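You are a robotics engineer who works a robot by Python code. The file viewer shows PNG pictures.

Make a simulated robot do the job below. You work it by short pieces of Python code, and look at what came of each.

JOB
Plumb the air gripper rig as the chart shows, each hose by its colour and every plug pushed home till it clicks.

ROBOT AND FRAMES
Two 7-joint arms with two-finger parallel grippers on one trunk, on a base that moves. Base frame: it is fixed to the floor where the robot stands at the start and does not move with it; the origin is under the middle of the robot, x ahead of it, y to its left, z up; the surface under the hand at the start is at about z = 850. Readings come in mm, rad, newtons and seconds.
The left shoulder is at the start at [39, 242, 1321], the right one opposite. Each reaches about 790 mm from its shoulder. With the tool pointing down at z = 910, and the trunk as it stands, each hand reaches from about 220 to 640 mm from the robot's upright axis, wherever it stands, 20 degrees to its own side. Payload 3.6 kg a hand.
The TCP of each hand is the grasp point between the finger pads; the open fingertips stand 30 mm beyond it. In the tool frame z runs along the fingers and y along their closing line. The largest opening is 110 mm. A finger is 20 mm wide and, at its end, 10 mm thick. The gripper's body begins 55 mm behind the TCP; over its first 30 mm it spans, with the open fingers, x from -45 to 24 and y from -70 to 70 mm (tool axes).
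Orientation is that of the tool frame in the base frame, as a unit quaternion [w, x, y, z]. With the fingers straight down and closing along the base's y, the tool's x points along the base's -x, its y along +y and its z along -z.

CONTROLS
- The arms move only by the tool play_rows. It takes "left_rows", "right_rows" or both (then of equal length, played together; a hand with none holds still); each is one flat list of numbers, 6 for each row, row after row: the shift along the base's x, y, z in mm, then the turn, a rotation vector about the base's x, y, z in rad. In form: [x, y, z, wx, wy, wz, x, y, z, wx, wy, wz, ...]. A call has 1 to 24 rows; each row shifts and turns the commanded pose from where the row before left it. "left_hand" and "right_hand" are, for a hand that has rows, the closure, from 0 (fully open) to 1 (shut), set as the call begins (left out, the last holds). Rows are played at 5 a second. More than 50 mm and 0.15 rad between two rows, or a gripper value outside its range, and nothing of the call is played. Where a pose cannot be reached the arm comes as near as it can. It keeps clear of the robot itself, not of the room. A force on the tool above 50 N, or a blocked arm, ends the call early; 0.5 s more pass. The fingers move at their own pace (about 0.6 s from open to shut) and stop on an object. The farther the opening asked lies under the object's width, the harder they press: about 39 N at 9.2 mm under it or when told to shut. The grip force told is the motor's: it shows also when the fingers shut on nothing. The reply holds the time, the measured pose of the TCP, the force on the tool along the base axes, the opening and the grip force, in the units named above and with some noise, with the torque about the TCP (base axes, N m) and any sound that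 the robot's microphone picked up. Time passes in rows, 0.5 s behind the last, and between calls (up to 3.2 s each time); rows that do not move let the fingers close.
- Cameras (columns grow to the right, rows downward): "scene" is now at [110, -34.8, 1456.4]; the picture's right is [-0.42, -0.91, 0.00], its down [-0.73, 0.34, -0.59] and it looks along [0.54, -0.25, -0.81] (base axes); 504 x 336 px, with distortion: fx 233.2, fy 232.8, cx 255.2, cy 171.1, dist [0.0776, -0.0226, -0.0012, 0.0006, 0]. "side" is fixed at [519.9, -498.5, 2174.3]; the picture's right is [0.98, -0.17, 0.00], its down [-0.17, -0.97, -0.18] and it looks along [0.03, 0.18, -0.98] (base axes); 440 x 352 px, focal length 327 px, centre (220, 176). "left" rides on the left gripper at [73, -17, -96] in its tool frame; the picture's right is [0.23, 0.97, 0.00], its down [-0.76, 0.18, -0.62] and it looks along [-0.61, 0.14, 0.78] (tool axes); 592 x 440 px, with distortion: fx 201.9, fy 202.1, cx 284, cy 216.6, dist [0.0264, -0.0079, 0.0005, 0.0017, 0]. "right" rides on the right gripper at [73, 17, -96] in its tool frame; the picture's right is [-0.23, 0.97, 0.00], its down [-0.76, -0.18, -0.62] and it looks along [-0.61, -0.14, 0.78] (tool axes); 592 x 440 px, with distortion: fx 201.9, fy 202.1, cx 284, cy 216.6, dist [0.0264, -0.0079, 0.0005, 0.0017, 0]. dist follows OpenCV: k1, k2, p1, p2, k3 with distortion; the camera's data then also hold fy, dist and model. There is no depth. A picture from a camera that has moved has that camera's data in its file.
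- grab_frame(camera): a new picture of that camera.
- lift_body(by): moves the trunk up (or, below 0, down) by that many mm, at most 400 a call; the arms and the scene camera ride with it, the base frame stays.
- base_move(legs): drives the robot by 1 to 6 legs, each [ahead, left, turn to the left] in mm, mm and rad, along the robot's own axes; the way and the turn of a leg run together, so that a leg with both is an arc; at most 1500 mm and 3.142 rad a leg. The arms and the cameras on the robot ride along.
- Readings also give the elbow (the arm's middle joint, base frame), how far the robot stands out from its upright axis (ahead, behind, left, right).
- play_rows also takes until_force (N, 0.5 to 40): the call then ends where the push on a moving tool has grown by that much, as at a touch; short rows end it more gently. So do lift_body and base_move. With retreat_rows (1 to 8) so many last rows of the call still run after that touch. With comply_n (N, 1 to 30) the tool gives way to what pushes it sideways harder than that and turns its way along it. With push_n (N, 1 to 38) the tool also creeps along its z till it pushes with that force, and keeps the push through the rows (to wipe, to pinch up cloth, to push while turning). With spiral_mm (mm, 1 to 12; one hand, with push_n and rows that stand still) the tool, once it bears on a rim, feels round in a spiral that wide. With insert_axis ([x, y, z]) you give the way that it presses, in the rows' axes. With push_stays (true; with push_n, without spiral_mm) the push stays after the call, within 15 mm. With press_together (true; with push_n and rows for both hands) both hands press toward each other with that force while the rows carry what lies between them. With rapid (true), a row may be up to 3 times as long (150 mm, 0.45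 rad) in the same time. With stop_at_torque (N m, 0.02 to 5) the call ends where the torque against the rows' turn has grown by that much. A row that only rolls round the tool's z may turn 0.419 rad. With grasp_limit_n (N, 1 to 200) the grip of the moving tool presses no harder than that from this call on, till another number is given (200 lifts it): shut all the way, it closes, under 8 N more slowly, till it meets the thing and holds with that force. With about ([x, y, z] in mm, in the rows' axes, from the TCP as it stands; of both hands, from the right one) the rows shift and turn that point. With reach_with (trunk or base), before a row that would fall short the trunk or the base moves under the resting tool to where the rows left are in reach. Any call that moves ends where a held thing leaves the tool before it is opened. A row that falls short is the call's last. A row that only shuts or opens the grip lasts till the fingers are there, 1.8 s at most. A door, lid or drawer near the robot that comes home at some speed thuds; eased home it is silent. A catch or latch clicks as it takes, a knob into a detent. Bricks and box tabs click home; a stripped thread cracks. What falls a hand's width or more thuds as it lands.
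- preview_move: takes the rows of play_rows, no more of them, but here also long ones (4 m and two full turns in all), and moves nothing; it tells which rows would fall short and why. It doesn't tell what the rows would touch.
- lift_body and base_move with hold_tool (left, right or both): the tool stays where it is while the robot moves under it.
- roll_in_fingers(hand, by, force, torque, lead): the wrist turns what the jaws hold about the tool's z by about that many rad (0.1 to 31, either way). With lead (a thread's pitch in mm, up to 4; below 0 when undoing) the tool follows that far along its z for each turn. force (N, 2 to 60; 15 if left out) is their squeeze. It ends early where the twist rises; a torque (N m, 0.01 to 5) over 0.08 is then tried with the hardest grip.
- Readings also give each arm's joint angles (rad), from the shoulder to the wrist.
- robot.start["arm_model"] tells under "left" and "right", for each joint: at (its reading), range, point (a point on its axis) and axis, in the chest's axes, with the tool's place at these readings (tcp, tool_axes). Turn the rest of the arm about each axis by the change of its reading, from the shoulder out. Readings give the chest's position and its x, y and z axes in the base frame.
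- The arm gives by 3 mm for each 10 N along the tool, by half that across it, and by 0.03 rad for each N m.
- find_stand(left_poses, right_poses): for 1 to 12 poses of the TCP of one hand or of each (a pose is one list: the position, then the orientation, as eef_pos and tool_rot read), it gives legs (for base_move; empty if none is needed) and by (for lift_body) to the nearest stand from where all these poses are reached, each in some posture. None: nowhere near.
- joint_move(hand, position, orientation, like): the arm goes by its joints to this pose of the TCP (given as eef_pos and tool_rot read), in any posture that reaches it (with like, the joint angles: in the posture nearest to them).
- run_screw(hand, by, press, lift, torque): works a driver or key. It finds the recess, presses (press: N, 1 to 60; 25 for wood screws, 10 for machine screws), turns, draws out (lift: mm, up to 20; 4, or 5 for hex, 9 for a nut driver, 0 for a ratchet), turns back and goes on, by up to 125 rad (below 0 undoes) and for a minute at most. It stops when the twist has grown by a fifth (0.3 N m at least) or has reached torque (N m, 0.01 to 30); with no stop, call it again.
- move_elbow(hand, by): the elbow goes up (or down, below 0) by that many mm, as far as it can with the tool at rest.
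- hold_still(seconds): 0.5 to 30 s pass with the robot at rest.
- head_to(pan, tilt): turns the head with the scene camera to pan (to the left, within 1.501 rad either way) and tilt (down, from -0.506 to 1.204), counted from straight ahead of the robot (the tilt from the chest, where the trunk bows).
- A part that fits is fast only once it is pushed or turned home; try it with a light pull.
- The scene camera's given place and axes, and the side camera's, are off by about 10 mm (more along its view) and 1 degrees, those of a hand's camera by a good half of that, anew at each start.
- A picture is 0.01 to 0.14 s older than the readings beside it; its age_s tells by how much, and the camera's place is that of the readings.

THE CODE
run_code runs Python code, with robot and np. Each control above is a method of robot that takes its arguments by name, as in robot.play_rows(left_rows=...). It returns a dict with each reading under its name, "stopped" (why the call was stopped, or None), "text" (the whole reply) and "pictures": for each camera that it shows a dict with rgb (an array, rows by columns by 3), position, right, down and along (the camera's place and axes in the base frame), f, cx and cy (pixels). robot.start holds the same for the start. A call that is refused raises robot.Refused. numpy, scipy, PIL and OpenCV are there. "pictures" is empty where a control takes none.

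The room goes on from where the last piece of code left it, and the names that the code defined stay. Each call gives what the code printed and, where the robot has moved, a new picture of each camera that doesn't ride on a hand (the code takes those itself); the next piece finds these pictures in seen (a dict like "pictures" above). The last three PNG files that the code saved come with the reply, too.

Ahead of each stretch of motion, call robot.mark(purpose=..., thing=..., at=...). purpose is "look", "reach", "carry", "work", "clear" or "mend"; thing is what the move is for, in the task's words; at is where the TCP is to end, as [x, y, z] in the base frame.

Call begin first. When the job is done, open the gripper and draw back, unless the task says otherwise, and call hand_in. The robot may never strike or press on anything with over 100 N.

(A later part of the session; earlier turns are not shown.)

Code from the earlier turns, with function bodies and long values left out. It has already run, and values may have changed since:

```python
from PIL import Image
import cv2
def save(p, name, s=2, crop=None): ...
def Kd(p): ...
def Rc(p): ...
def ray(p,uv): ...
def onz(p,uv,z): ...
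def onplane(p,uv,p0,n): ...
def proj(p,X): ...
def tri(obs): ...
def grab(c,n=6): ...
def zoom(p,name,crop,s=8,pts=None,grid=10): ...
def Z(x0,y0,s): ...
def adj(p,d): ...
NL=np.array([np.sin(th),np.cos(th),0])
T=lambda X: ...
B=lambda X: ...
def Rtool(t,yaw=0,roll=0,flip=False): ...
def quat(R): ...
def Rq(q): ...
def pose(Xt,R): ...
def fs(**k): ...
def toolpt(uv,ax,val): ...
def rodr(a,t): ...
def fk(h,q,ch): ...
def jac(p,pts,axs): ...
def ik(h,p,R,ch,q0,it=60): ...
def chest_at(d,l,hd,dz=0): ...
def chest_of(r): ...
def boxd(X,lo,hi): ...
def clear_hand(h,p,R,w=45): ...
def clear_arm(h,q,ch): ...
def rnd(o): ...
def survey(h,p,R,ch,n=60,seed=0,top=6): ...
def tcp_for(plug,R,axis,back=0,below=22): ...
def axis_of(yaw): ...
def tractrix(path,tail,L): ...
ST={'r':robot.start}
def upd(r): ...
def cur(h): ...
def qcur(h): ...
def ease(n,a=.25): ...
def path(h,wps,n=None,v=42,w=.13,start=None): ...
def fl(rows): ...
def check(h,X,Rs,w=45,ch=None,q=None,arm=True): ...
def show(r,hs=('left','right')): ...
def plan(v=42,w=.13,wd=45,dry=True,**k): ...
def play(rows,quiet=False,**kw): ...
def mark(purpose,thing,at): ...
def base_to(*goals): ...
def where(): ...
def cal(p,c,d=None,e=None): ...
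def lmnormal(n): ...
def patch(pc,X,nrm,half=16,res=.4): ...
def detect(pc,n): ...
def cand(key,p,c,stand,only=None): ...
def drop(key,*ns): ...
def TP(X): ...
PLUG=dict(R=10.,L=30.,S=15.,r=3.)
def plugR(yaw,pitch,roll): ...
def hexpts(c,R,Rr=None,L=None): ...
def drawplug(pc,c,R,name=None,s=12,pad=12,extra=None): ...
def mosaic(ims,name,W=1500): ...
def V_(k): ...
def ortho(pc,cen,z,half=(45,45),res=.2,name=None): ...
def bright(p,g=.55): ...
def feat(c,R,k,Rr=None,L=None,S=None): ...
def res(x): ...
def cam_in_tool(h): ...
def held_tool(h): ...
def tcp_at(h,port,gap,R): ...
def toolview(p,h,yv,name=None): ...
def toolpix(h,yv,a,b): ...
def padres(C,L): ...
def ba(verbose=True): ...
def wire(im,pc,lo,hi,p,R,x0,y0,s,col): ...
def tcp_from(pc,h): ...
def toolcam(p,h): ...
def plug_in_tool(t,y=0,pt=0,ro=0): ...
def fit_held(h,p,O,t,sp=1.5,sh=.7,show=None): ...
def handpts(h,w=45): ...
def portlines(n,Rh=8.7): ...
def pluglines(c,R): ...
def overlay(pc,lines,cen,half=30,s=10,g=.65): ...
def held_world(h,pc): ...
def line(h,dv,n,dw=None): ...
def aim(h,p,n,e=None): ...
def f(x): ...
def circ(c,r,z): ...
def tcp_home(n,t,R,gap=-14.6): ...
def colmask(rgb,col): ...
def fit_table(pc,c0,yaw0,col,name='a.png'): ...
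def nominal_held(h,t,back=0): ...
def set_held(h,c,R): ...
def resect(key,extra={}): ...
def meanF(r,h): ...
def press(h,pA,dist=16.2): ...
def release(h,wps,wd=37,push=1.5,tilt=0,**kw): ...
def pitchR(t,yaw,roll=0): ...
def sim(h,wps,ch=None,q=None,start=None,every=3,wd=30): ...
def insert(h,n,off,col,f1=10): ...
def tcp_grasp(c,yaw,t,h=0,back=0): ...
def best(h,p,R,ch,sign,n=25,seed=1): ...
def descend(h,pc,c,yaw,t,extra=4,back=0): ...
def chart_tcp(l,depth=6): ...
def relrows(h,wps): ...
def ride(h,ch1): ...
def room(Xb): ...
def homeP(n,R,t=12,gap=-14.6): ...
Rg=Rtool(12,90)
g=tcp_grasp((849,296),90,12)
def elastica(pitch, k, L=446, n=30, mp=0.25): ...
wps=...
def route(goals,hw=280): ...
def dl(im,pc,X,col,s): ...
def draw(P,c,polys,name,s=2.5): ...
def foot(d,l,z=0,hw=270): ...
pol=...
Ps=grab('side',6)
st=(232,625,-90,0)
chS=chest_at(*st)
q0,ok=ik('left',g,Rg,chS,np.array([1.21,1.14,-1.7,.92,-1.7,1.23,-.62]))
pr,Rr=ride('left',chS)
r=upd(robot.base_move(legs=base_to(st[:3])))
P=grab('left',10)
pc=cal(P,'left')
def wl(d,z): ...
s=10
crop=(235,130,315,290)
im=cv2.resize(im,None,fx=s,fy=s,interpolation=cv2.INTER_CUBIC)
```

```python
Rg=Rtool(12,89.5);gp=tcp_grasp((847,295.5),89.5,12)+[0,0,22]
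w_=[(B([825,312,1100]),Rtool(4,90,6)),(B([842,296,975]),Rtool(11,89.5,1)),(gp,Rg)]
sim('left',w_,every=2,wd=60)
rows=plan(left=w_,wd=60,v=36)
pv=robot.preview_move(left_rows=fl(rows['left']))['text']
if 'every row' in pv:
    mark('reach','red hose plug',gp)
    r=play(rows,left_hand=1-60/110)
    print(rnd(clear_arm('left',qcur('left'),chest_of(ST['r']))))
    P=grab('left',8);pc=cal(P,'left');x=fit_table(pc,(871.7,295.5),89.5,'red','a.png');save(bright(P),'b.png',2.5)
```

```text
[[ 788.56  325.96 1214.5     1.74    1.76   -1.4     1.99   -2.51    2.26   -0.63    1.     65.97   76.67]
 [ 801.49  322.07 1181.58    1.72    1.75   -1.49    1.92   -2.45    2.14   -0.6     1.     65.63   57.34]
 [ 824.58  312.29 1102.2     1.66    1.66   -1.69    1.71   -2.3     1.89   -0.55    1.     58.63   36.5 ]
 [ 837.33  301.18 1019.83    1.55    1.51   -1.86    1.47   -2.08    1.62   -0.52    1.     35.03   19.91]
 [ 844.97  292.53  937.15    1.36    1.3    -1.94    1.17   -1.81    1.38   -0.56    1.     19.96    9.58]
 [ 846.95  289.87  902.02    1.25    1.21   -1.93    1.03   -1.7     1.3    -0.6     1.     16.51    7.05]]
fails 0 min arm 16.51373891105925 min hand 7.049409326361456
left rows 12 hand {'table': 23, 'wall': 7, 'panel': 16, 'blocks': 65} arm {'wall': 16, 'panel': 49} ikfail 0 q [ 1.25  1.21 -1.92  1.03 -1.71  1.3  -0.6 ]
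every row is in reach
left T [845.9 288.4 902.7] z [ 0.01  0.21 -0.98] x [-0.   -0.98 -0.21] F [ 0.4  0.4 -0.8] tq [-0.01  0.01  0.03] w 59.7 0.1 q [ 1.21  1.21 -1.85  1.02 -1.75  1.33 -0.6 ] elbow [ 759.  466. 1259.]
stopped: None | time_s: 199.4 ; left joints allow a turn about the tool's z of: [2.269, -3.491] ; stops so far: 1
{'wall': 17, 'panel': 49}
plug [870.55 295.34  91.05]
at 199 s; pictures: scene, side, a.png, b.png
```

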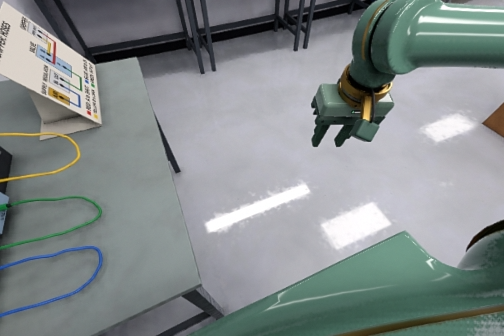

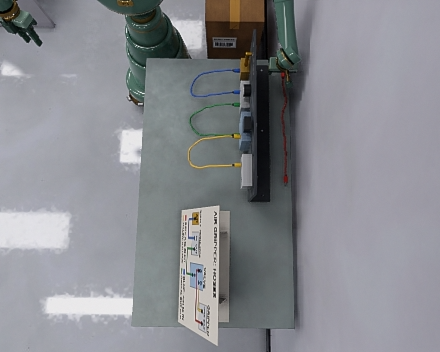

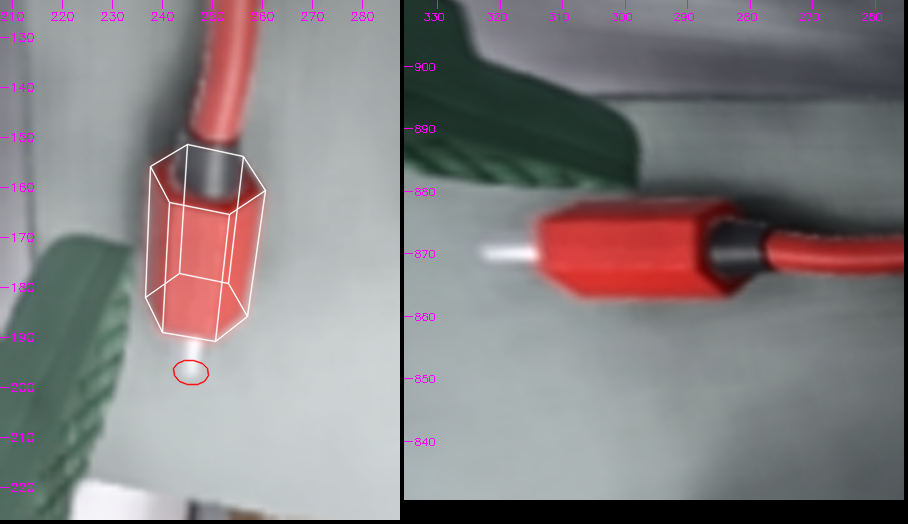

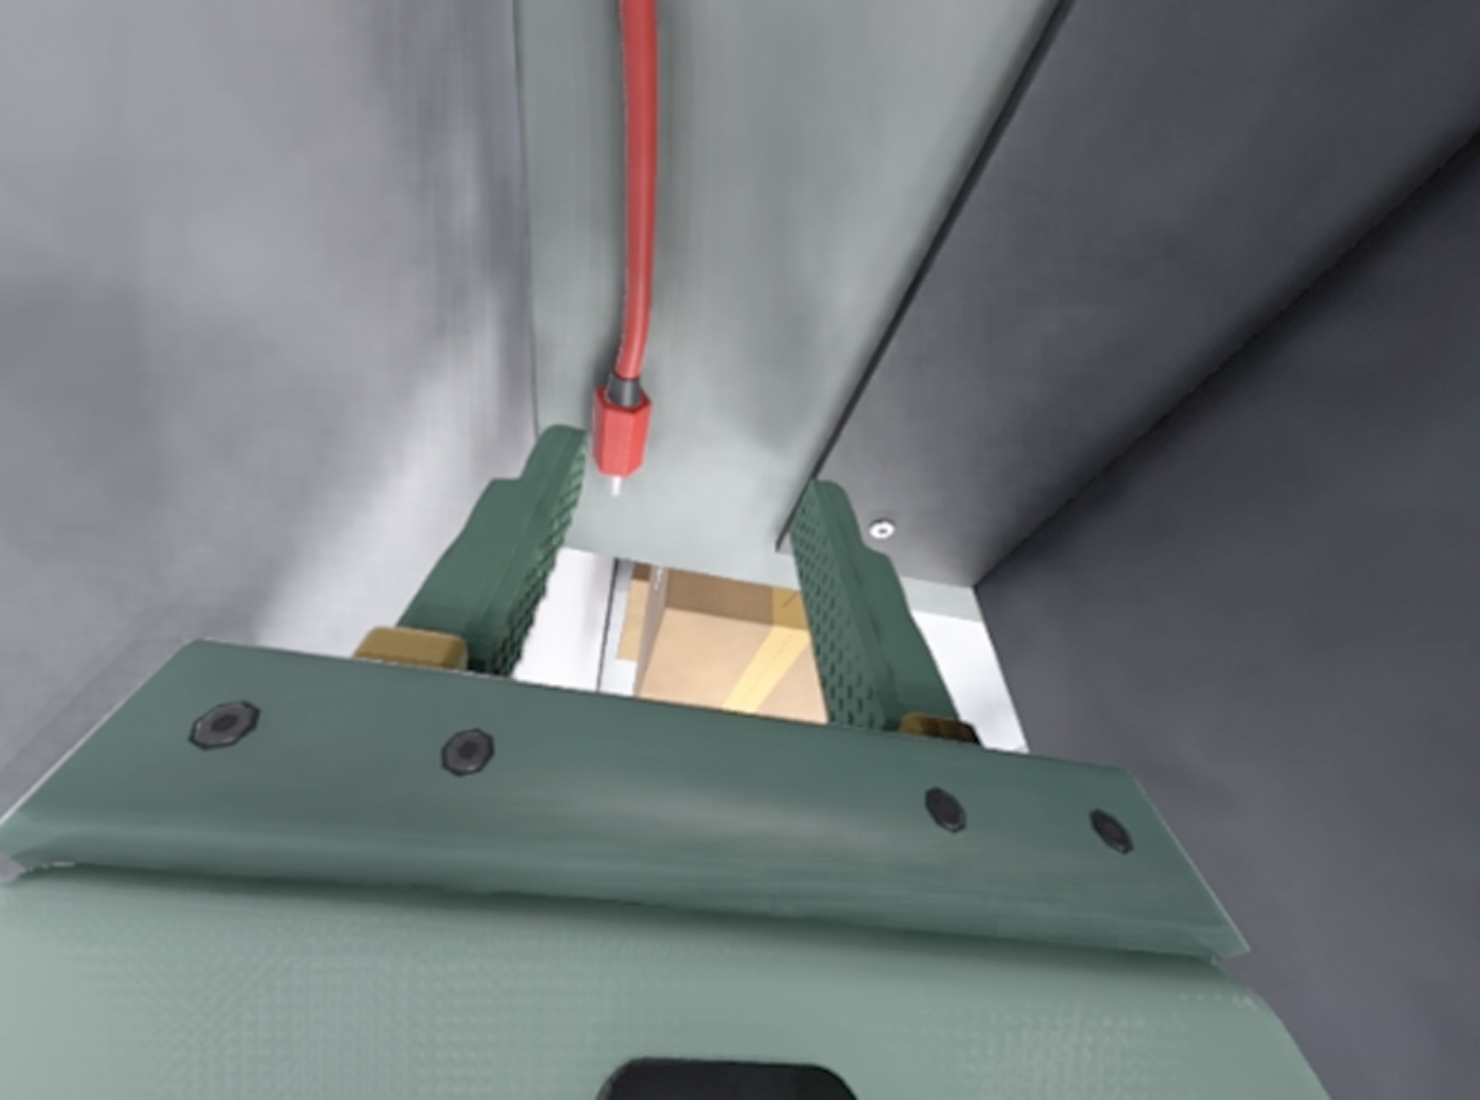

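```python
print('tcp by camera',T(tcp_from(pc,'left')[0]),'foot',T(onz(pc,(840/2.5-.3,420/2.5-.3),855)),T(onz(pc,(950/2.5-.3,220/2.5-.3),855)))
mark('reach','red hose plug',tcp_grasp((852.5,295.0),90.5,12))
r=descend('left',pc,(852.5,295.0),90.5,12)
P=grab('left',8);pc=cal(P,'left');print(T(tcp_from(pc,'left')[0]));save(bright(P),'b.png',5,(200,120,380,260))
```

```text
tcp by camera [846.91 287.68 903.03] foot [810.56 275.84 855.  ] [809.55 225.07 855.  ]
shift [  5.64   1.69 -23.01] turn [-0.12  0.38  0.91]
left T [853.3 291.2 881.5] z [-0.01  0.2  -0.98] x [ 0.   -0.98 -0.2 ] F [-0.8 -0.2  0.7] tq [-0.03 -0.03  0.02] w 59.7 0.0 q [ 1.13  1.16 -1.83  0.91 -1.67  1.28 -0.66] elbow [ 750.  459. 1240.]
stopped: stopped in row 9 (left hand): the force on the tool changed by as much as was asked; the commanded pose now lies on the row's line, as far along as the tool got | time_s: 201.7 ; left joints allow a turn about the tool's z of: [2.269, -3.665] ; stops so far: 1 ; stopped in row 9 (left hand): the force on the tool changed by as much as was asked; the commanded pose now lies on the row's line, as far along as the tool got
[853.53 291.31 881.41]
at 202 s; pictures: scene, side, b.png
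```

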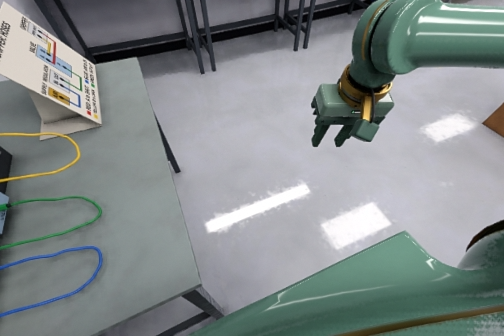

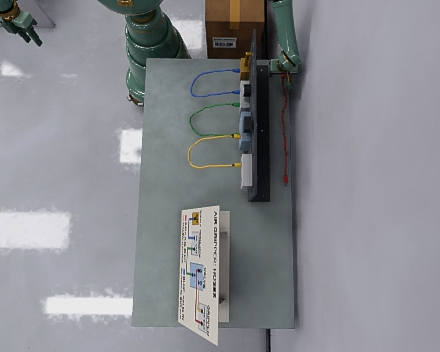

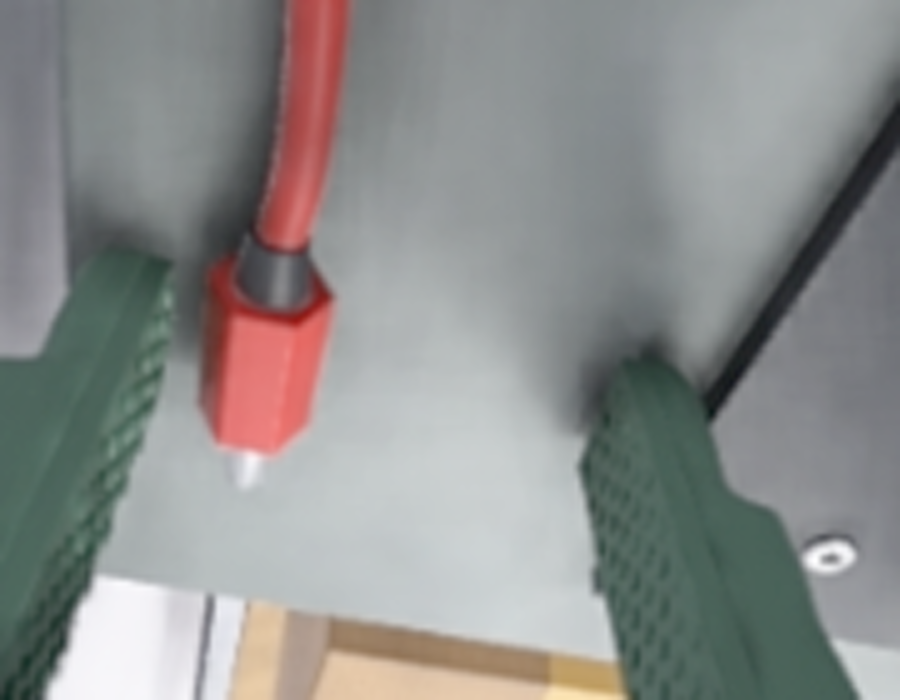

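```python
x=fit_table(pc,(870.5,295.3),90.5,'red','a.png')
p_,R_=tcp_from(pc,'left');print(T(tcp_grasp(x[:2],x[2],12)-p_))
print('front corner l',T(p_+R_@np.array([-10,0,30])),'plug front',x[1]+PLUG['L']/2)
```

```text
plug [870.66 295.4   91.23]
[17.25 -1.53 -1.38]
front corner l [853.38 307.26 854.1 ] plug front 307.289650680907
at 202 s; pictures: a.png
```

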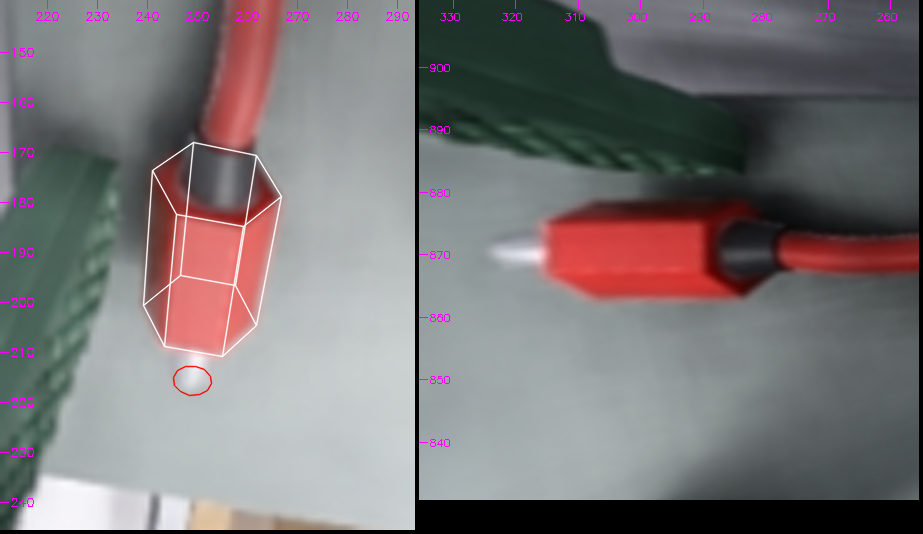

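```python
rw=np.zeros((1,6));rw[0,:3]=-NL*2.2
r=play({'left':rw})
r=play({'left':np.zeros((1,6))},left_hand=1.0,grasp_limit_n=25)
P=grab('left',8);set_held('left',*nominal_held('left',12))
c_,Rn_=held_tool('left')
Pt=toolcam(P,'left');mosaic([drawplug(bright(Pt),c_,Rn_,pad=28)],'a.png');save(bright(P),'b.png',2.5)
```

```text
left T [854.1 288.1 881.2] z [-0.01  0.2  -0.98] x [ 0.   -0.98 -0.2 ] F [ 0.1  0.  -0.5] tq [ 0.    0.   -0.01] w 59.7 0.0 q [ 1.13  1.15 -1.83  0.9  -1.67  1.29 -0.67] elbow [ 750.  458. 1243.]
stopped: None | time_s: 202.2 ; left joints allow a turn about the tool's z of: [2.269, -3.665] ; stops so far: 1
left T [853.8 287.6 881.2] z [-0.01  0.21 -0.98] x [ 0.01 -0.98 -0.21] F [-0.  -0.3 -0.7] tq [ 0.01  0.   -0.02] w 14.6 24.0 q [ 1.13  1.15 -1.83  0.89 -1.67  1.29 -0.67] elbow [ 749.  458. 1242.]
stopped: None | time_s: 204.4 ; left joints allow a turn about the tool's z of: [2.269, -3.665] ; stops so far: 1
at 204 s; pictures: scene, side, a.png, b.png
```

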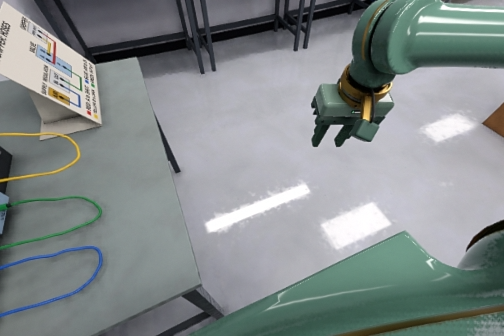

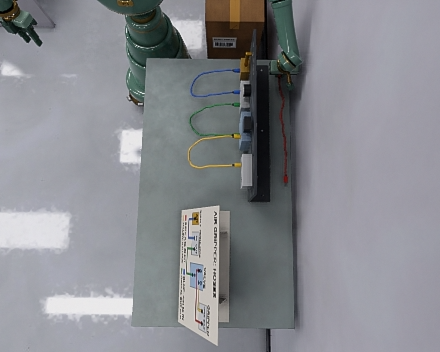

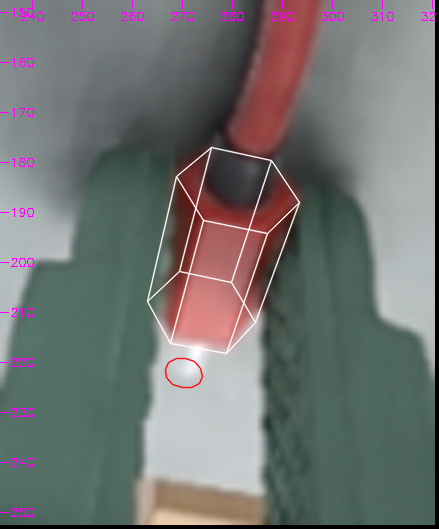

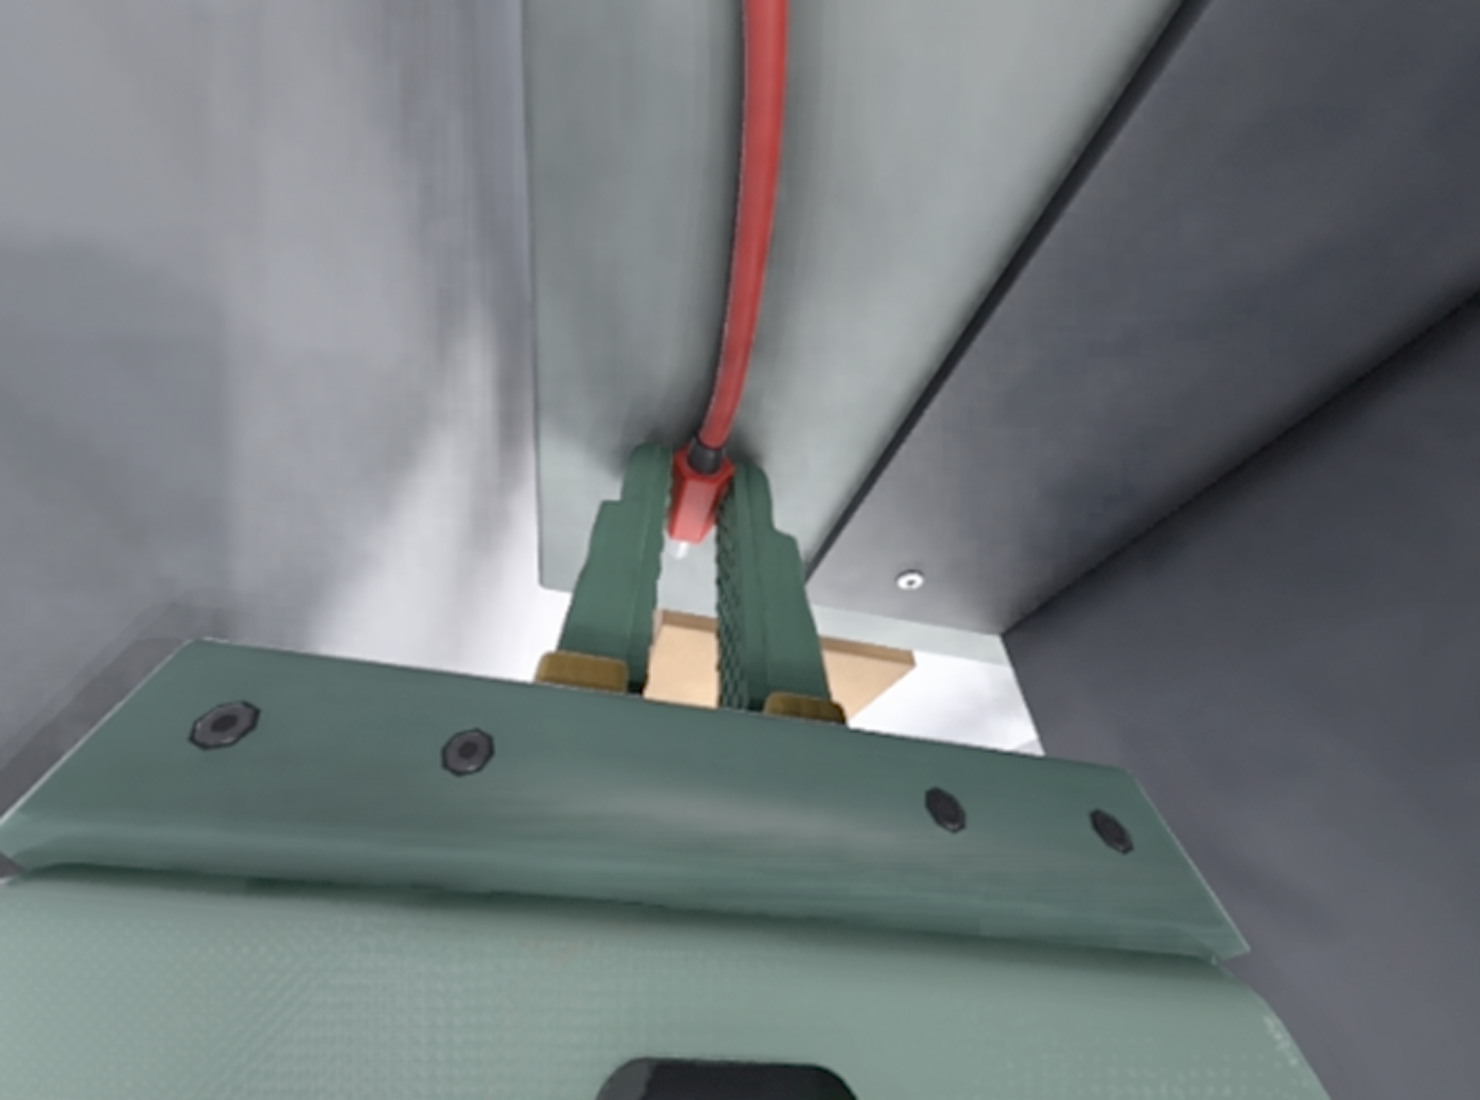

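```python
EL={pt:elastica(pt,4.1) for pt in range(-10,61,5)}
def hose(h,p,R):
    c,Rn=held_tool(h);c=T(p+R@c);a=-T(R@Rn[:,0]);pt=np.degrees(np.arcsin(a[2]));x,z=EL[int(np.clip(round(pt/5)*5,-10,60))];u=a[:2]/np.linalg.norm(a[:2])
    return np.c_[c[0]+u[0]*x,c[1]+u[1]*x,np.maximum(c[2]+z,855)]
W1=[(B([845,296,960]),Rtool(12,90)),(B([832,305,1100]),Rtool(2,90,2)),(B([812,310,1240]),Rtool(-14,90,6)),(B([770,295,1315]),Rtool(-20,84,12)),(B([670,215,1310]),Rtool(-17,70,15)),(B([610,130,1255]),Rtool(-4,60,14))]
rw,X,Rs=path('left',W1,v=36)
for p,R in list(zip(X,Rs))[::2]:
    H=hose('left',p,R);o=room(np.array([B(x) for x in H]));print(T(p).round(),'tail',H[-1].round(),{k:round(o[k].min()) for k in('panel','blocks','wall','chart')})
sim('left',W1,every=3,wd=15)
rows=plan(left=W1,v=36,wd=15);print(len(rows['left']))
```

```text
[854. 288. 881.] tail [857. -57. 855.] {'panel': 46, 'blocks': 140, 'wall': 56, 'chart': 314}
[853. 289. 891.] tail [855. -56. 855.] {'panel': 45, 'blocks': 137, 'wall': 58, 'chart': 314}
[849. 293. 927.] tail [850. -52. 855.] {'panel': 41, 'blocks': 131, 'wall': 63, 'chart': 313}
[842. 298. 991.] tail [842. -47. 855.] {'panel': 34, 'blocks': 124, 'wall': 71, 'chart': 312}
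[ 836.  303. 1063.] tail [835. -59. 855.] {'panel': 27, 'blocks': 117, 'wall': 77, 'chart': 298}
[ 828.  307. 1136.] tail [824. -82. 906.] {'panel': 52, 'blocks': 106, 'wall': 84, 'chart': 278}
[ 818.  310. 1209.] tail [ 805.  -93. 1004.] {'panel': 79, 'blocks': 88, 'wall': 94, 'chart': 294}
[ 797.  305. 1284.] tail [ 745. -116. 1132.] {'panel': 31, 'blocks': 78, 'wall': 116, 'chart': 222}
[ 752.  285. 1315.] tail [ 638. -124. 1164.] {'panel': 95, 'blocks': 113, 'wall': 164, 'chart': 177}
[ 691.  236. 1312.] tail [ 520. -152. 1161.] {'panel': 189, 'blocks': 191, 'wall': 229, 'chart': 170}
[ 646.  187. 1299.] tail [ 443. -174. 1121.] {'panel': 190, 'blocks': 233, 'wall': 277, 'chart': 185}
[ 620.  148. 1271.] tail [ 408. -193. 1066.] {'panel': 178, 'blocks': 233, 'wall': 303, 'chart': 177}
[ 611.  132. 1257.] tail [ 399. -195. 1028.] {'panel': 172, 'blocks': 218, 'wall': 312, 'chart': 166}
[[ 853.84  287.63  881.2     1.13    1.14   -1.83    0.88   -1.66    1.29   -0.67    1.      7.49   -0.79]
 [ 850.1   291.38  913.13    1.23    1.24   -1.85    1.05   -1.76    1.35   -0.61    1.     11.9     3.33]
 [ 839.45  300.46 1020.7     1.52    1.51   -1.82    1.44   -2.04    1.61   -0.55    1.     26.45   15.52]
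 [ 827.1   307.62 1144.57    1.72    1.72   -1.61    1.73   -2.25    1.92   -0.61    1.     46.66   30.58]
 [ 803.18  307.45 1268.69    1.82    1.76   -1.3     1.89   -2.39    2.18   -0.72    1.     65.58   58.19]
 [ 720.83  261.97 1313.69    1.83    1.55   -1.2     1.99   -2.47    2.3    -0.72    1.     65.89  141.16]
 [ 637.96  176.32 1292.87    1.81    1.18   -1.29    1.83   -2.55    2.34   -0.73    1.     99.02  169.45]
 [ 611.35  132.7  1257.36    1.76    1.01   -1.37    1.66   -2.58    2.31   -0.78    1.    128.41  149.78]
 [ 610.    130.   1255.      1.75    1.     -1.37    1.65   -2.58    2.31   -0.78    1.    130.52  148.6 ]]
fails 0 min arm 7.485253623576796 min hand -0.7892033897833244
left rows 25 hand {'table': 2, 'wall': -1, 'panel': 28, 'blocks': 68} arm {'wall': 7, 'panel': 40} ikfail 0 q [ 1.75  1.   -1.37  1.65 -2.58  2.31 -0.78]
every row is in reach
25
at 204 s; pictures: scene, side
```

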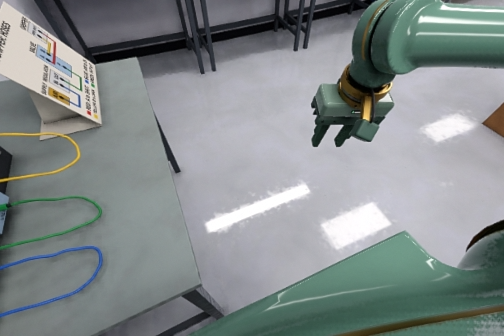

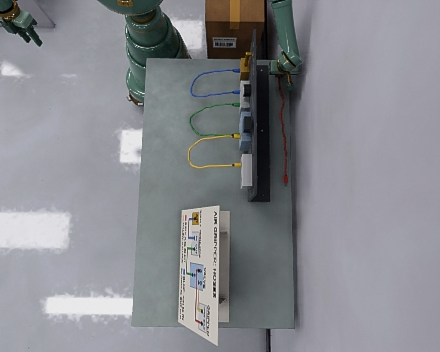

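```python
W1=[(B([844,296,960]),Rtool(12,90)),(B([830,305,1110]),Rtool(1,90,1)),(B([818,310,1270]),Rtool(-18,90,3)),(B([785,300,1345]),Rtool(-25,86,9)),(B([670,215,1335]),Rtool(-21,70,15))]
rw,X,Rs=path('left',W1,v=38)
for p,R in list(zip(X,Rs))[6:]:
    H=hose('left',p,R);o=room(np.array([B(x) for x in H]));print(T(p).round(),'tail',H[-1].round(),{k:round(o[k].min()) for k in('panel','wall','chart')})
sim('left',W1,every=4,wd=15)
rows=plan(left=W1,v=38,wd=15);print(len(rows['left']))
pv=robot.preview_move(left_rows=fl(rows['left'][:24]))['text']
if 'every row' in pv and len(rows['left'])<=24:
    mark('carry','red hose plug to A',W1[-1][0])
    r=play(rows)
    P=grab('left',6);Ps=grab('side',6);c_,Rn_=held_tool('left')
    mosaic([drawplug(bright(toolcam(P,'left')),c_,Rn_,pad=28)],'a.png');draw(Ps,'side',[(hose('left',*cur('left')),(0,0,255))],'b.png',3)
```

```text
[ 839.  299. 1005.] tail [839. -61. 855.] {'panel': 31, 'wall': 73, 'chart': 300}
[ 836.  302. 1041.] tail [836. -60. 855.] {'panel': 28, 'wall': 77, 'chart': 298}
[ 833.  304. 1078.] tail [832. -72. 855.] {'panel': 24, 'wall': 80, 'chart': 287}
[ 830.  305. 1114.] tail [829. -71. 861.] {'panel': 21, 'wall': 83, 'chart': 285}
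[ 827.  307. 1151.] tail [824. -83. 921.] {'panel': 67, 'wall': 85, 'chart': 281}
[ 825.  309. 1189.] tail [820. -94. 983.] {'panel': 94, 'wall': 88, 'chart': 292}
[ 822.  310. 1225.] tail [ 815. -104. 1046.] {'panel': 89, 'wall': 90, 'chart': 284}
[ 819.  310. 1261.] tail [ 809. -114. 1109.] {'panel': 83, 'wall': 93, 'chart': 265}
[ 811.  308. 1301.] tail [ 780. -117. 1149.] {'panel': 68, 'wall': 102, 'chart': 246}
[ 795.  303. 1339.] tail [ 734. -126. 1216.] {'panel': 109, 'wall': 120, 'chart': 232}
[ 775.  296. 1345.] tail [ 680. -128. 1223.] {'panel': 120, 'wall': 141, 'chart': 210}
[ 750.  280. 1344.] tail [ 621. -134. 1222.] {'panel': 149, 'wall': 168, 'chart': 192}
[ 723.  259. 1343.] tail [ 563. -143. 1221.] {'panel': 190, 'wall': 197, 'chart': 188}
[ 699.  239. 1340.] tail [ 516. -153. 1218.] {'panel': 218, 'wall': 222, 'chart': 196}
[ 682.  225. 1337.] tail [ 488. -154. 1187.] {'panel': 217, 'wall': 240, 'chart': 195}
[ 673.  218. 1336.] tail [ 473. -157. 1185.] {'panel': 217, 'wall': 249, 'chart': 202}
[ 670.  215. 1335.] tail [ 467. -159. 1184.] {'panel': 218, 'wall': 253, 'chart': 205}
[[ 853.84  287.63  881.2     1.13    1.14   -1.83    0.88   -1.66    1.29   -0.67    1.      7.49   -0.79]
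 [ 844.47  295.65  955.68    1.36    1.35   -1.87    1.22   -1.88    1.47   -0.57    1.     18.46    9.48]
 [ 828.91  305.62 1124.06    1.69    1.69   -1.65    1.67   -2.2     1.88   -0.62    1.     38.     26.42]
 [ 812.52  308.56 1296.24    1.85    1.76   -1.24    1.81   -2.35    2.21   -0.78    1.     63.63   45.47]
 [ 709.67  248.35 1341.26    1.86    1.5    -1.14    1.95   -2.45    2.31   -0.75    1.     68.12  149.59]
 [ 670.    215.   1335.      1.83    1.37   -1.17    1.94   -2.47    2.28   -0.7     1.     77.38  189.53]]
fails 0 min arm 7.485253623576796 min hand -0.7892033897833244
left rows 22 hand {'table': 2, 'wall': -1, 'panel': 28, 'blocks': 66} arm {'wall': 7, 'panel': 40} ikfail 0 q [ 1.83  1.36 -1.16  1.94 -2.47  2.29 -0.7 ]
every row is in reach
22
left T [ 669.8  216.9 1336.9] z [ 0.1  -0.42 -0.9 ] x [-0.41 -0.84  0.35] F [ 0.2 -0.3 -1.7] tq [ 0.03 -0.    0.06] w 14.6 24.1 q [ 1.74  1.36 -1.06  1.95 -2.5   2.31 -0.72] elbow [ 780.  501. 1345.]
stopped: None | time_s: 209.3 ; left joints allow a turn about the tool's z of: [2.269, -4.014] ; stops so far: 1
at 209 s; pictures: scene, side, a.png, b.png
```

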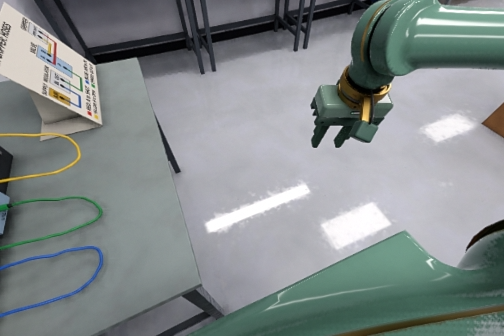

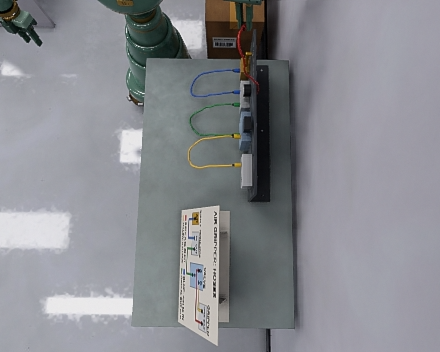

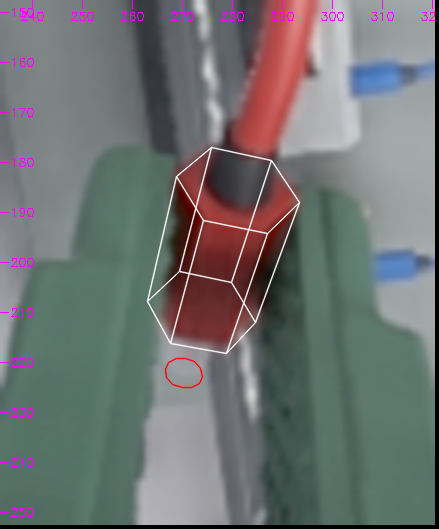

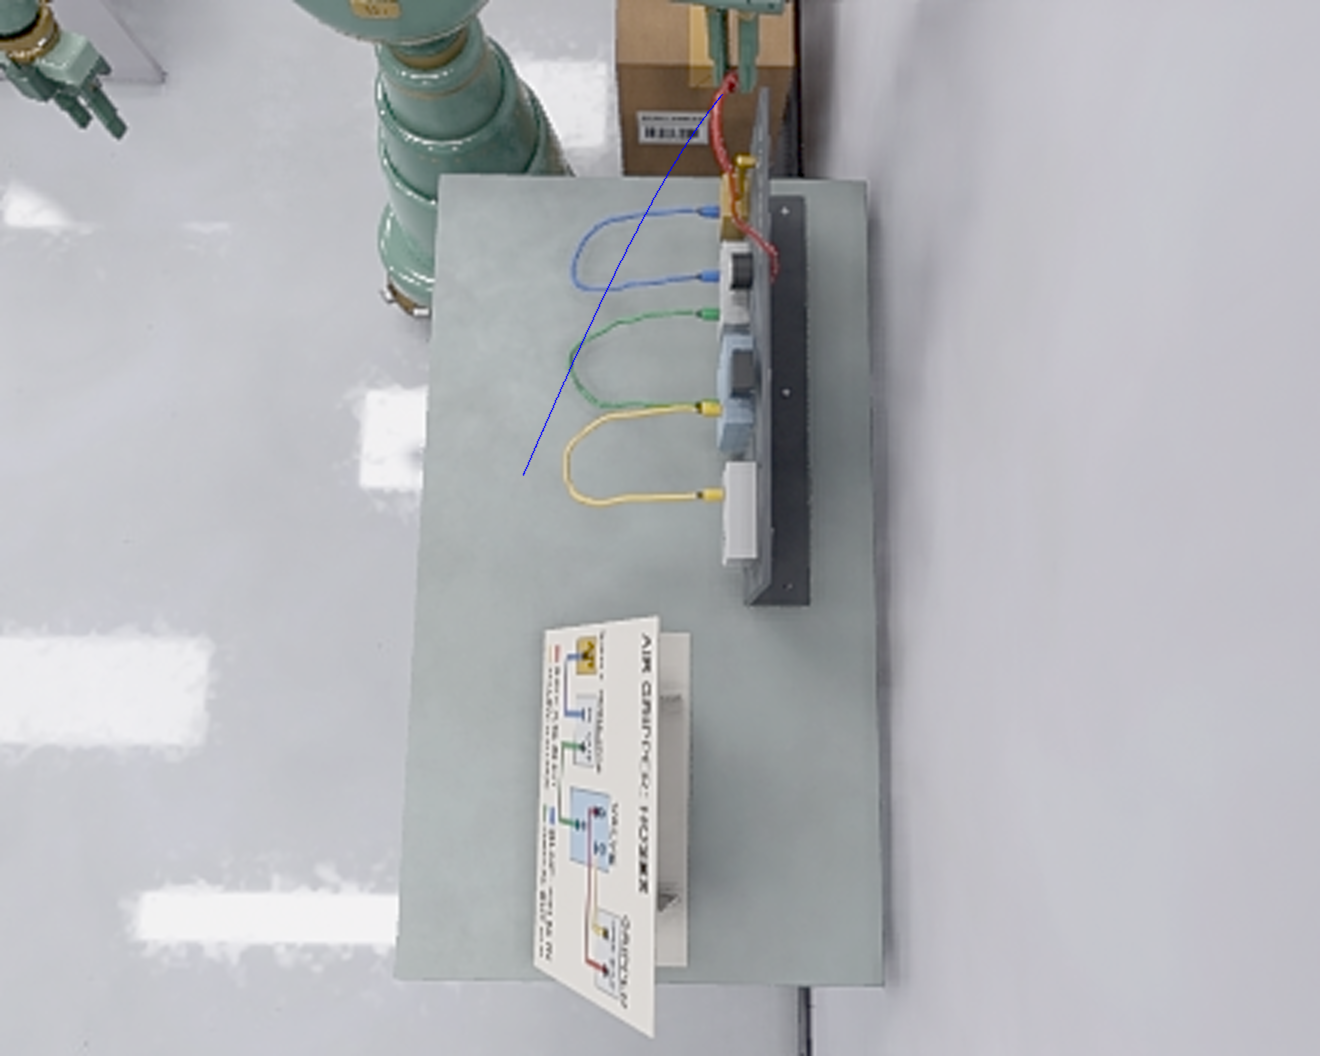

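```python
P=grab('left',8);Ps=grab('side',10)
save(bright(P),'a.png',2.5);zoom(bright(Ps),'b.png',(215,10,285,130),10)
PL1,PS1=cal(P,'left'),cal(Ps,'side')
```

```text
at 209 s; pictures: a.png, b.png
```

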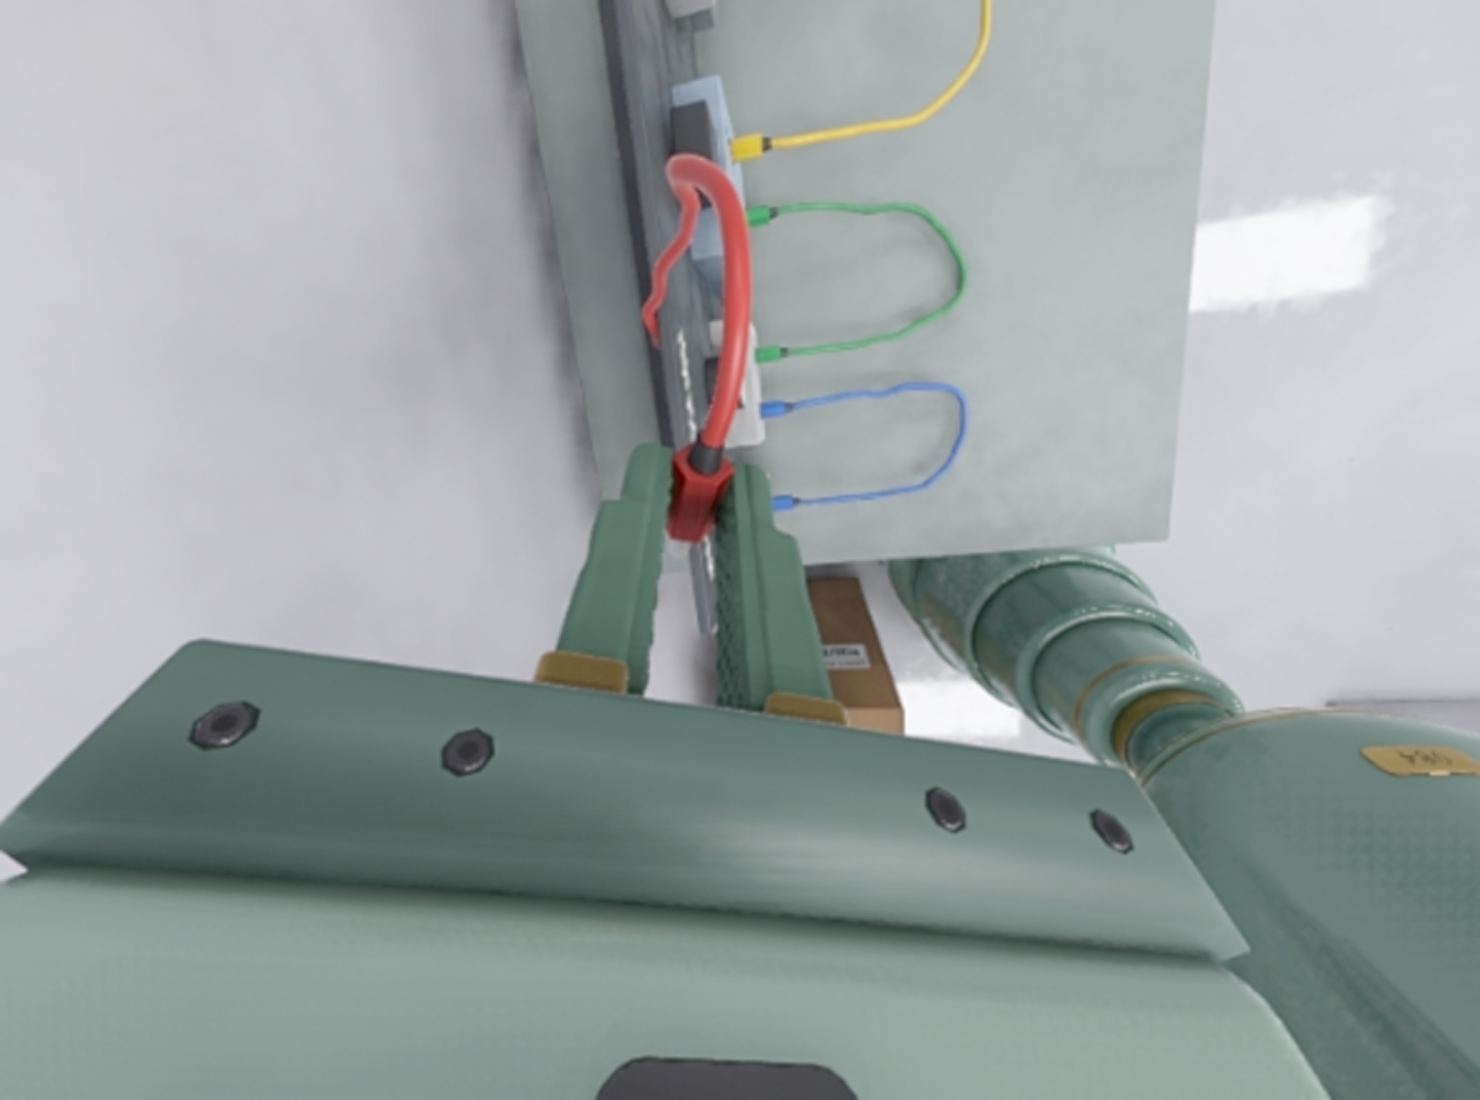

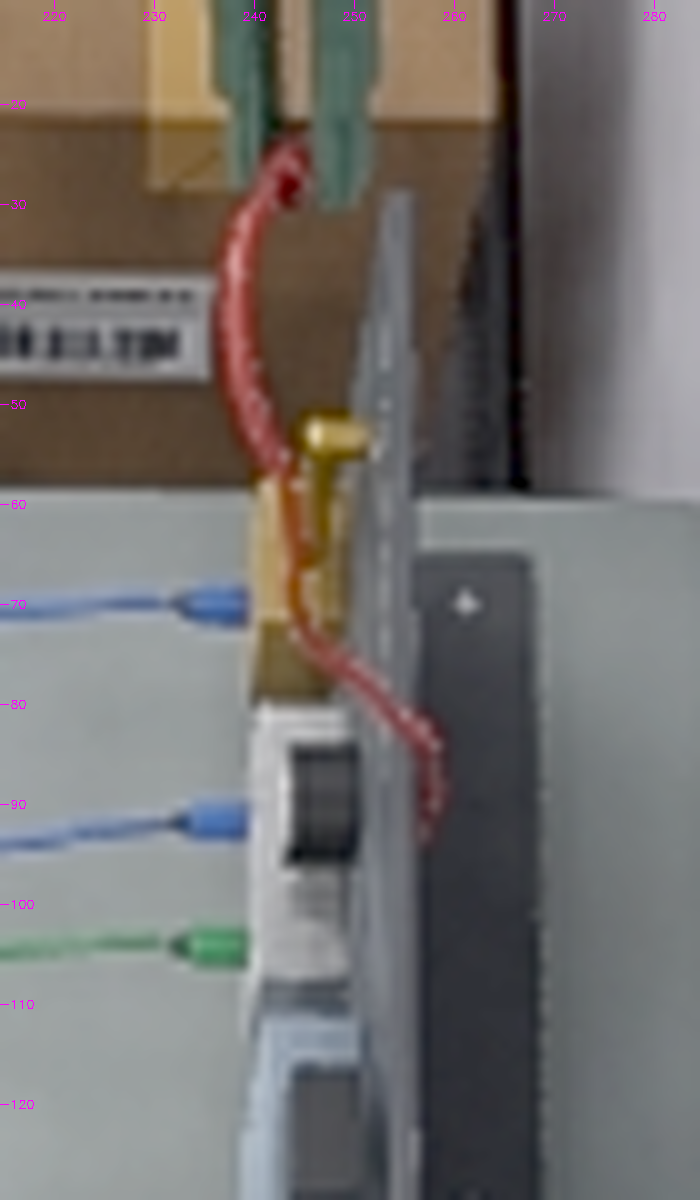

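```python
from scipy.integrate import solve_bvp
def elastica(pitch,k,L=446,n=30,mp=.25):
    s=np.linspace(0,1,60);a0=np.radians(pitch);lam=np.sqrt(k*(1+mp));g0=-np.pi/2+(a0+np.pi/2)*np.exp(-lam*s)
    so=solve_bvp(lambda s,y:np.vstack([y[1],k*(1-s+mp)*np.cos(y[0])]),lambda a,b:np.array([a[0]-a0,b[1]]),s,np.vstack([g0,np.gradient(g0,s)]))
    a=so.sol((np.arange(n)+.5)/n)[0];ds=L/n
    return np.cumsum(np.cos(a))*ds+12*np.cos(a0),np.cumsum(np.sin(a))*ds+12*np.sin(a0)
for k in (20,35,50,80): x,z=elastica(33,k);print(k,x[-1].round(),z[-1].round())
print('edge crossing',T(onz(PS1,(255.5,82),1112)),T(onz(PL1,(655/2.5,300/2.5),1112)),'plug',T(cur('left')[0]+cur('left')[1]@held_tool('left')[0]))
EL={pt:elastica(pt,55) for pt in range(-10,81,5)}
def hose(h,p,R):
    c,Rn=held_tool(h);c=T(p+R@c);a=-T(R@Rn[:,0]);pt=np.degrees(np.arcsin(a[2]));x,z=EL[int(np.clip(round(pt/5)*5,-10,80))];u=a[:2]/np.linalg.norm(a[:2])
    return np.c_[c[0]+u[0]*x,c[1]+u[1]*x,np.maximum(c[2]+z,855)]
W2=[(B([715,215,1460]),Rtool(-35,78,12)),(B([715,200,1560]),Rtool(-45,78,12)),(B([600,110,1555]),Rtool(-45,68,16)),(B([505,-15,1440]),Rtool(-35,58,22)),(B([478,-50,1330]),Rtool(-25,55,22))]
rw,X,Rs=path('left',W2,v=36)
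for p,R in list(zip(X,Rs)):
    H=hose('left',p,R);print(T(p).round(),'tail',H[-1].round())
sim('left',W2,every=2,wd=15)
rows=plan(left=W2,v=36,wd=15);print(len(rows['left']))
```

```text
20 205.0 -332.0
35 149.0 -362.0
50 123.0 -376.0
80 96.0 -391.0
edge crossing [ 725.28  132.89 1112.  ] [ 726.09  109.97 1112.  ] plug [ 672.62  206.64 1314.08]
[ 670.  217. 1337.] tail [616. 107. 931.]
[ 671.  217. 1339.] tail [617. 107. 934.]
[ 674.  217. 1345.] tail [620. 105. 945.]
[ 680.  218. 1355.] tail [626. 104. 955.]
[ 690.  219. 1373.] tail [636. 104. 973.]
[ 700.  219. 1396.] tail [ 648.  100. 1002.]
[ 710.  218. 1425.] tail [ 659.   97. 1032.]
[ 715.  215. 1457.] tail [ 666.   91. 1070.]
[ 715.  212. 1496.] tail [ 663.   86. 1115.]
[ 715.  207. 1538.] tail [ 659.   82. 1158.]
[ 715.  201. 1560.] tail [ 654.   76. 1186.]
[ 705.  189. 1560.] tail [ 638.   68. 1187.]
[ 678.  169. 1559.] tail [ 604.   52. 1186.]
[ 644.  145. 1558.] tail [ 563.   32. 1185.]
[ 612.  120. 1556.] tail [ 525.   13. 1183.]
[ 589.   99. 1552.] tail [ 499.   -5. 1179.]
[ 570.   75. 1541.] tail [ 477.  -25. 1162.]
[ 551.   51. 1522.] tail [ 457.  -46. 1143.]
[ 535.   27. 1499.] tail [ 440.  -66. 1114.]
[ 520.    6. 1473.] tail [ 423.  -85. 1087.]
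[ 508.  -11. 1447.] tail [ 410.  -99. 1061.]
[ 498.  -24. 1421.] tail [ 402. -111. 1029.]
[ 490.  -34. 1394.] tail [ 396. -122. 1002.]
[ 484.  -42. 1370.] tail [ 393. -129.  972.]
[ 481.  -46. 1351.] tail [ 390. -133.  953.]
[ 479.  -49. 1339.] tail [ 389. -136.  940.]
[ 478.  -50. 1333.] tail [ 389. -137.  934.]
[ 478.  -50. 1330.] tail [ 388. -138.  931.]
[[ 669.81  216.88 1336.9     1.74    1.36   -1.06    1.94   -2.51    2.32   -0.73    1.     78.29  189.75]
 [ 676.13  217.54 1347.75    1.76    1.36   -1.05    1.92   -2.51    2.33   -0.75    1.     77.83  182.92]
 [ 697.02  218.7  1388.38    1.85    1.36   -1.03    1.82   -2.53    2.37   -0.83    1.     78.24  160.32]
 [ 714.95  215.18 1458.28    2.01    1.28   -1.02    1.64   -2.62    2.46   -0.92    1.     86.23  140.22]
 [ 715.24  204.78 1549.8     2.24    1.1    -1.05    1.36   -2.73    2.51   -1.07    1.    111.12  137.34]
 [ 686.6   174.98 1559.22    2.17    1.01   -0.97    1.33   -2.69    2.41   -1.03    1.    125.42  162.41]
 [ 609.18  118.42 1555.78    2.08    0.83   -0.92    1.3    -2.69    2.3    -0.93    1.    158.94  236.34]
 [ 561.41   64.75 1533.51    2.02    0.67   -0.94    1.18   -2.71    2.2    -0.93    1.    141.    285.31]
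 [ 523.09   10.54 1478.7     1.91    0.54   -0.95    1.09   -2.73    2.07   -0.92    1.    128.07  326.33]
 [ 496.89  -25.56 1417.74    1.82    0.45   -0.98    1.     -2.75    1.97   -0.92    1.    118.61  353.19]
 [ 482.59  -44.11 1360.15    1.74    0.4    -1.01    0.95   -2.78    1.93   -0.9     1.    112.48  316.43]
 [ 478.43  -49.45 1333.43    1.7     0.38   -1.02    0.93   -2.79    1.91   -0.89    1.    110.78  300.11]
 [ 478.    -50.   1330.      1.7     0.38   -1.02    0.93   -2.79    1.91   -0.89    1.    110.56  298.05]]
fails 0 min arm 77.65948709644317 min hand 137.34485613874438
left rows 27 hand {} arm {'wall': 78} ikfail 0 q [ 1.7   0.38 -1.03  0.93 -2.78  1.9  -0.89]
every row is in reach
27
at 209 s; pictures: scene, side
```

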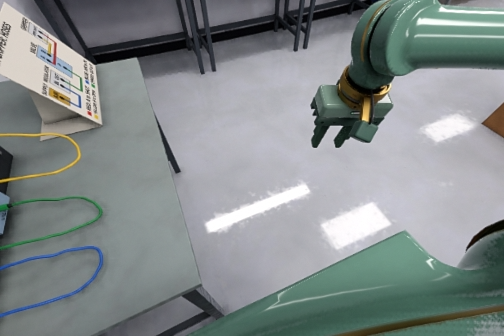

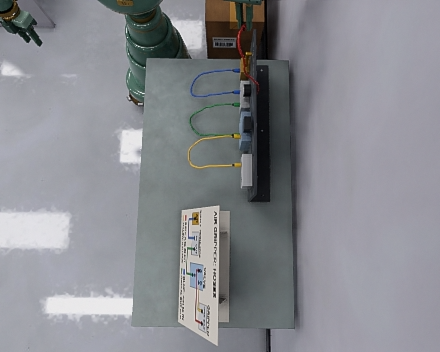

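```python
W2=[(B([728,215,1450]),Rtool(-35,80,9)),(B([738,200,1555]),Rtool(-47,82,7))]
print(hose('left',*W2[-1])[-1]);sim('left',W2,every=3,wd=15)
rows=plan(left=W2,v=28,wd=15);print(len(rows['left']))
pv=robot.preview_move(left_rows=fl(rows['left'][:24]))['text']
if 'every row' in pv:
    mark('carry','red hose plug to A',W2[-1][0])
    r=play(rows)
    P=grab('left',6);Ps=grab('side',6);c_,Rn_=held_tool('left')
    draw(P,'left',[(hose('left',*cur('left')),(0,0,255))],'a.png');draw(Ps,'side',[(hose('left',*cur('left')),(0,0,255))],'b.png',3)
```

```text
[ 696.12   64.44 1187.62]
[[ 669.81  216.88 1336.9     1.74    1.36   -1.06    1.94   -2.51    2.32   -0.73    1.     78.29  189.75]
 [ 720.32  217.46 1420.22    1.91    1.34   -1.      1.7    -2.55    2.39   -0.86    1.     79.37  134.53]
 [ 737.47  202.09 1542.61    2.17    1.14   -0.98    1.34   -2.68    2.43   -0.97    1.    104.54  113.36]
 [ 738.    200.   1555.      2.2     1.11   -0.97    1.3    -2.69    2.42   -0.98    1.    108.54  112.41]]
fails 0 min arm 76.94505476325253 min hand 112.40644423547303
left rows 11 hand {} arm {'wall': 77} ikfail 0 q [ 2.2   1.11 -0.98  1.3  -2.69  2.42 -0.98]
every row is in reach
11
left T [ 737.8  198.8 1553.1] z [-0.02 -0.74 -0.68] x [-0.18 -0.66  0.73] F [ 0.5  0.3 -0.5] tq [ 0.04 -0.02  0.01] w 14.6 24.0 q [ 2.32  1.15 -1.16  1.31 -2.52  2.3  -0.89] elbow [ 746.  479. 1427.]
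stopped: None | time_s: 211.9 ; left joints allow a turn about the tool's z of: [2.269, -4.014] ; stops so far: 1
at 213 s; pictures: scene, side, a.png, b.png
```

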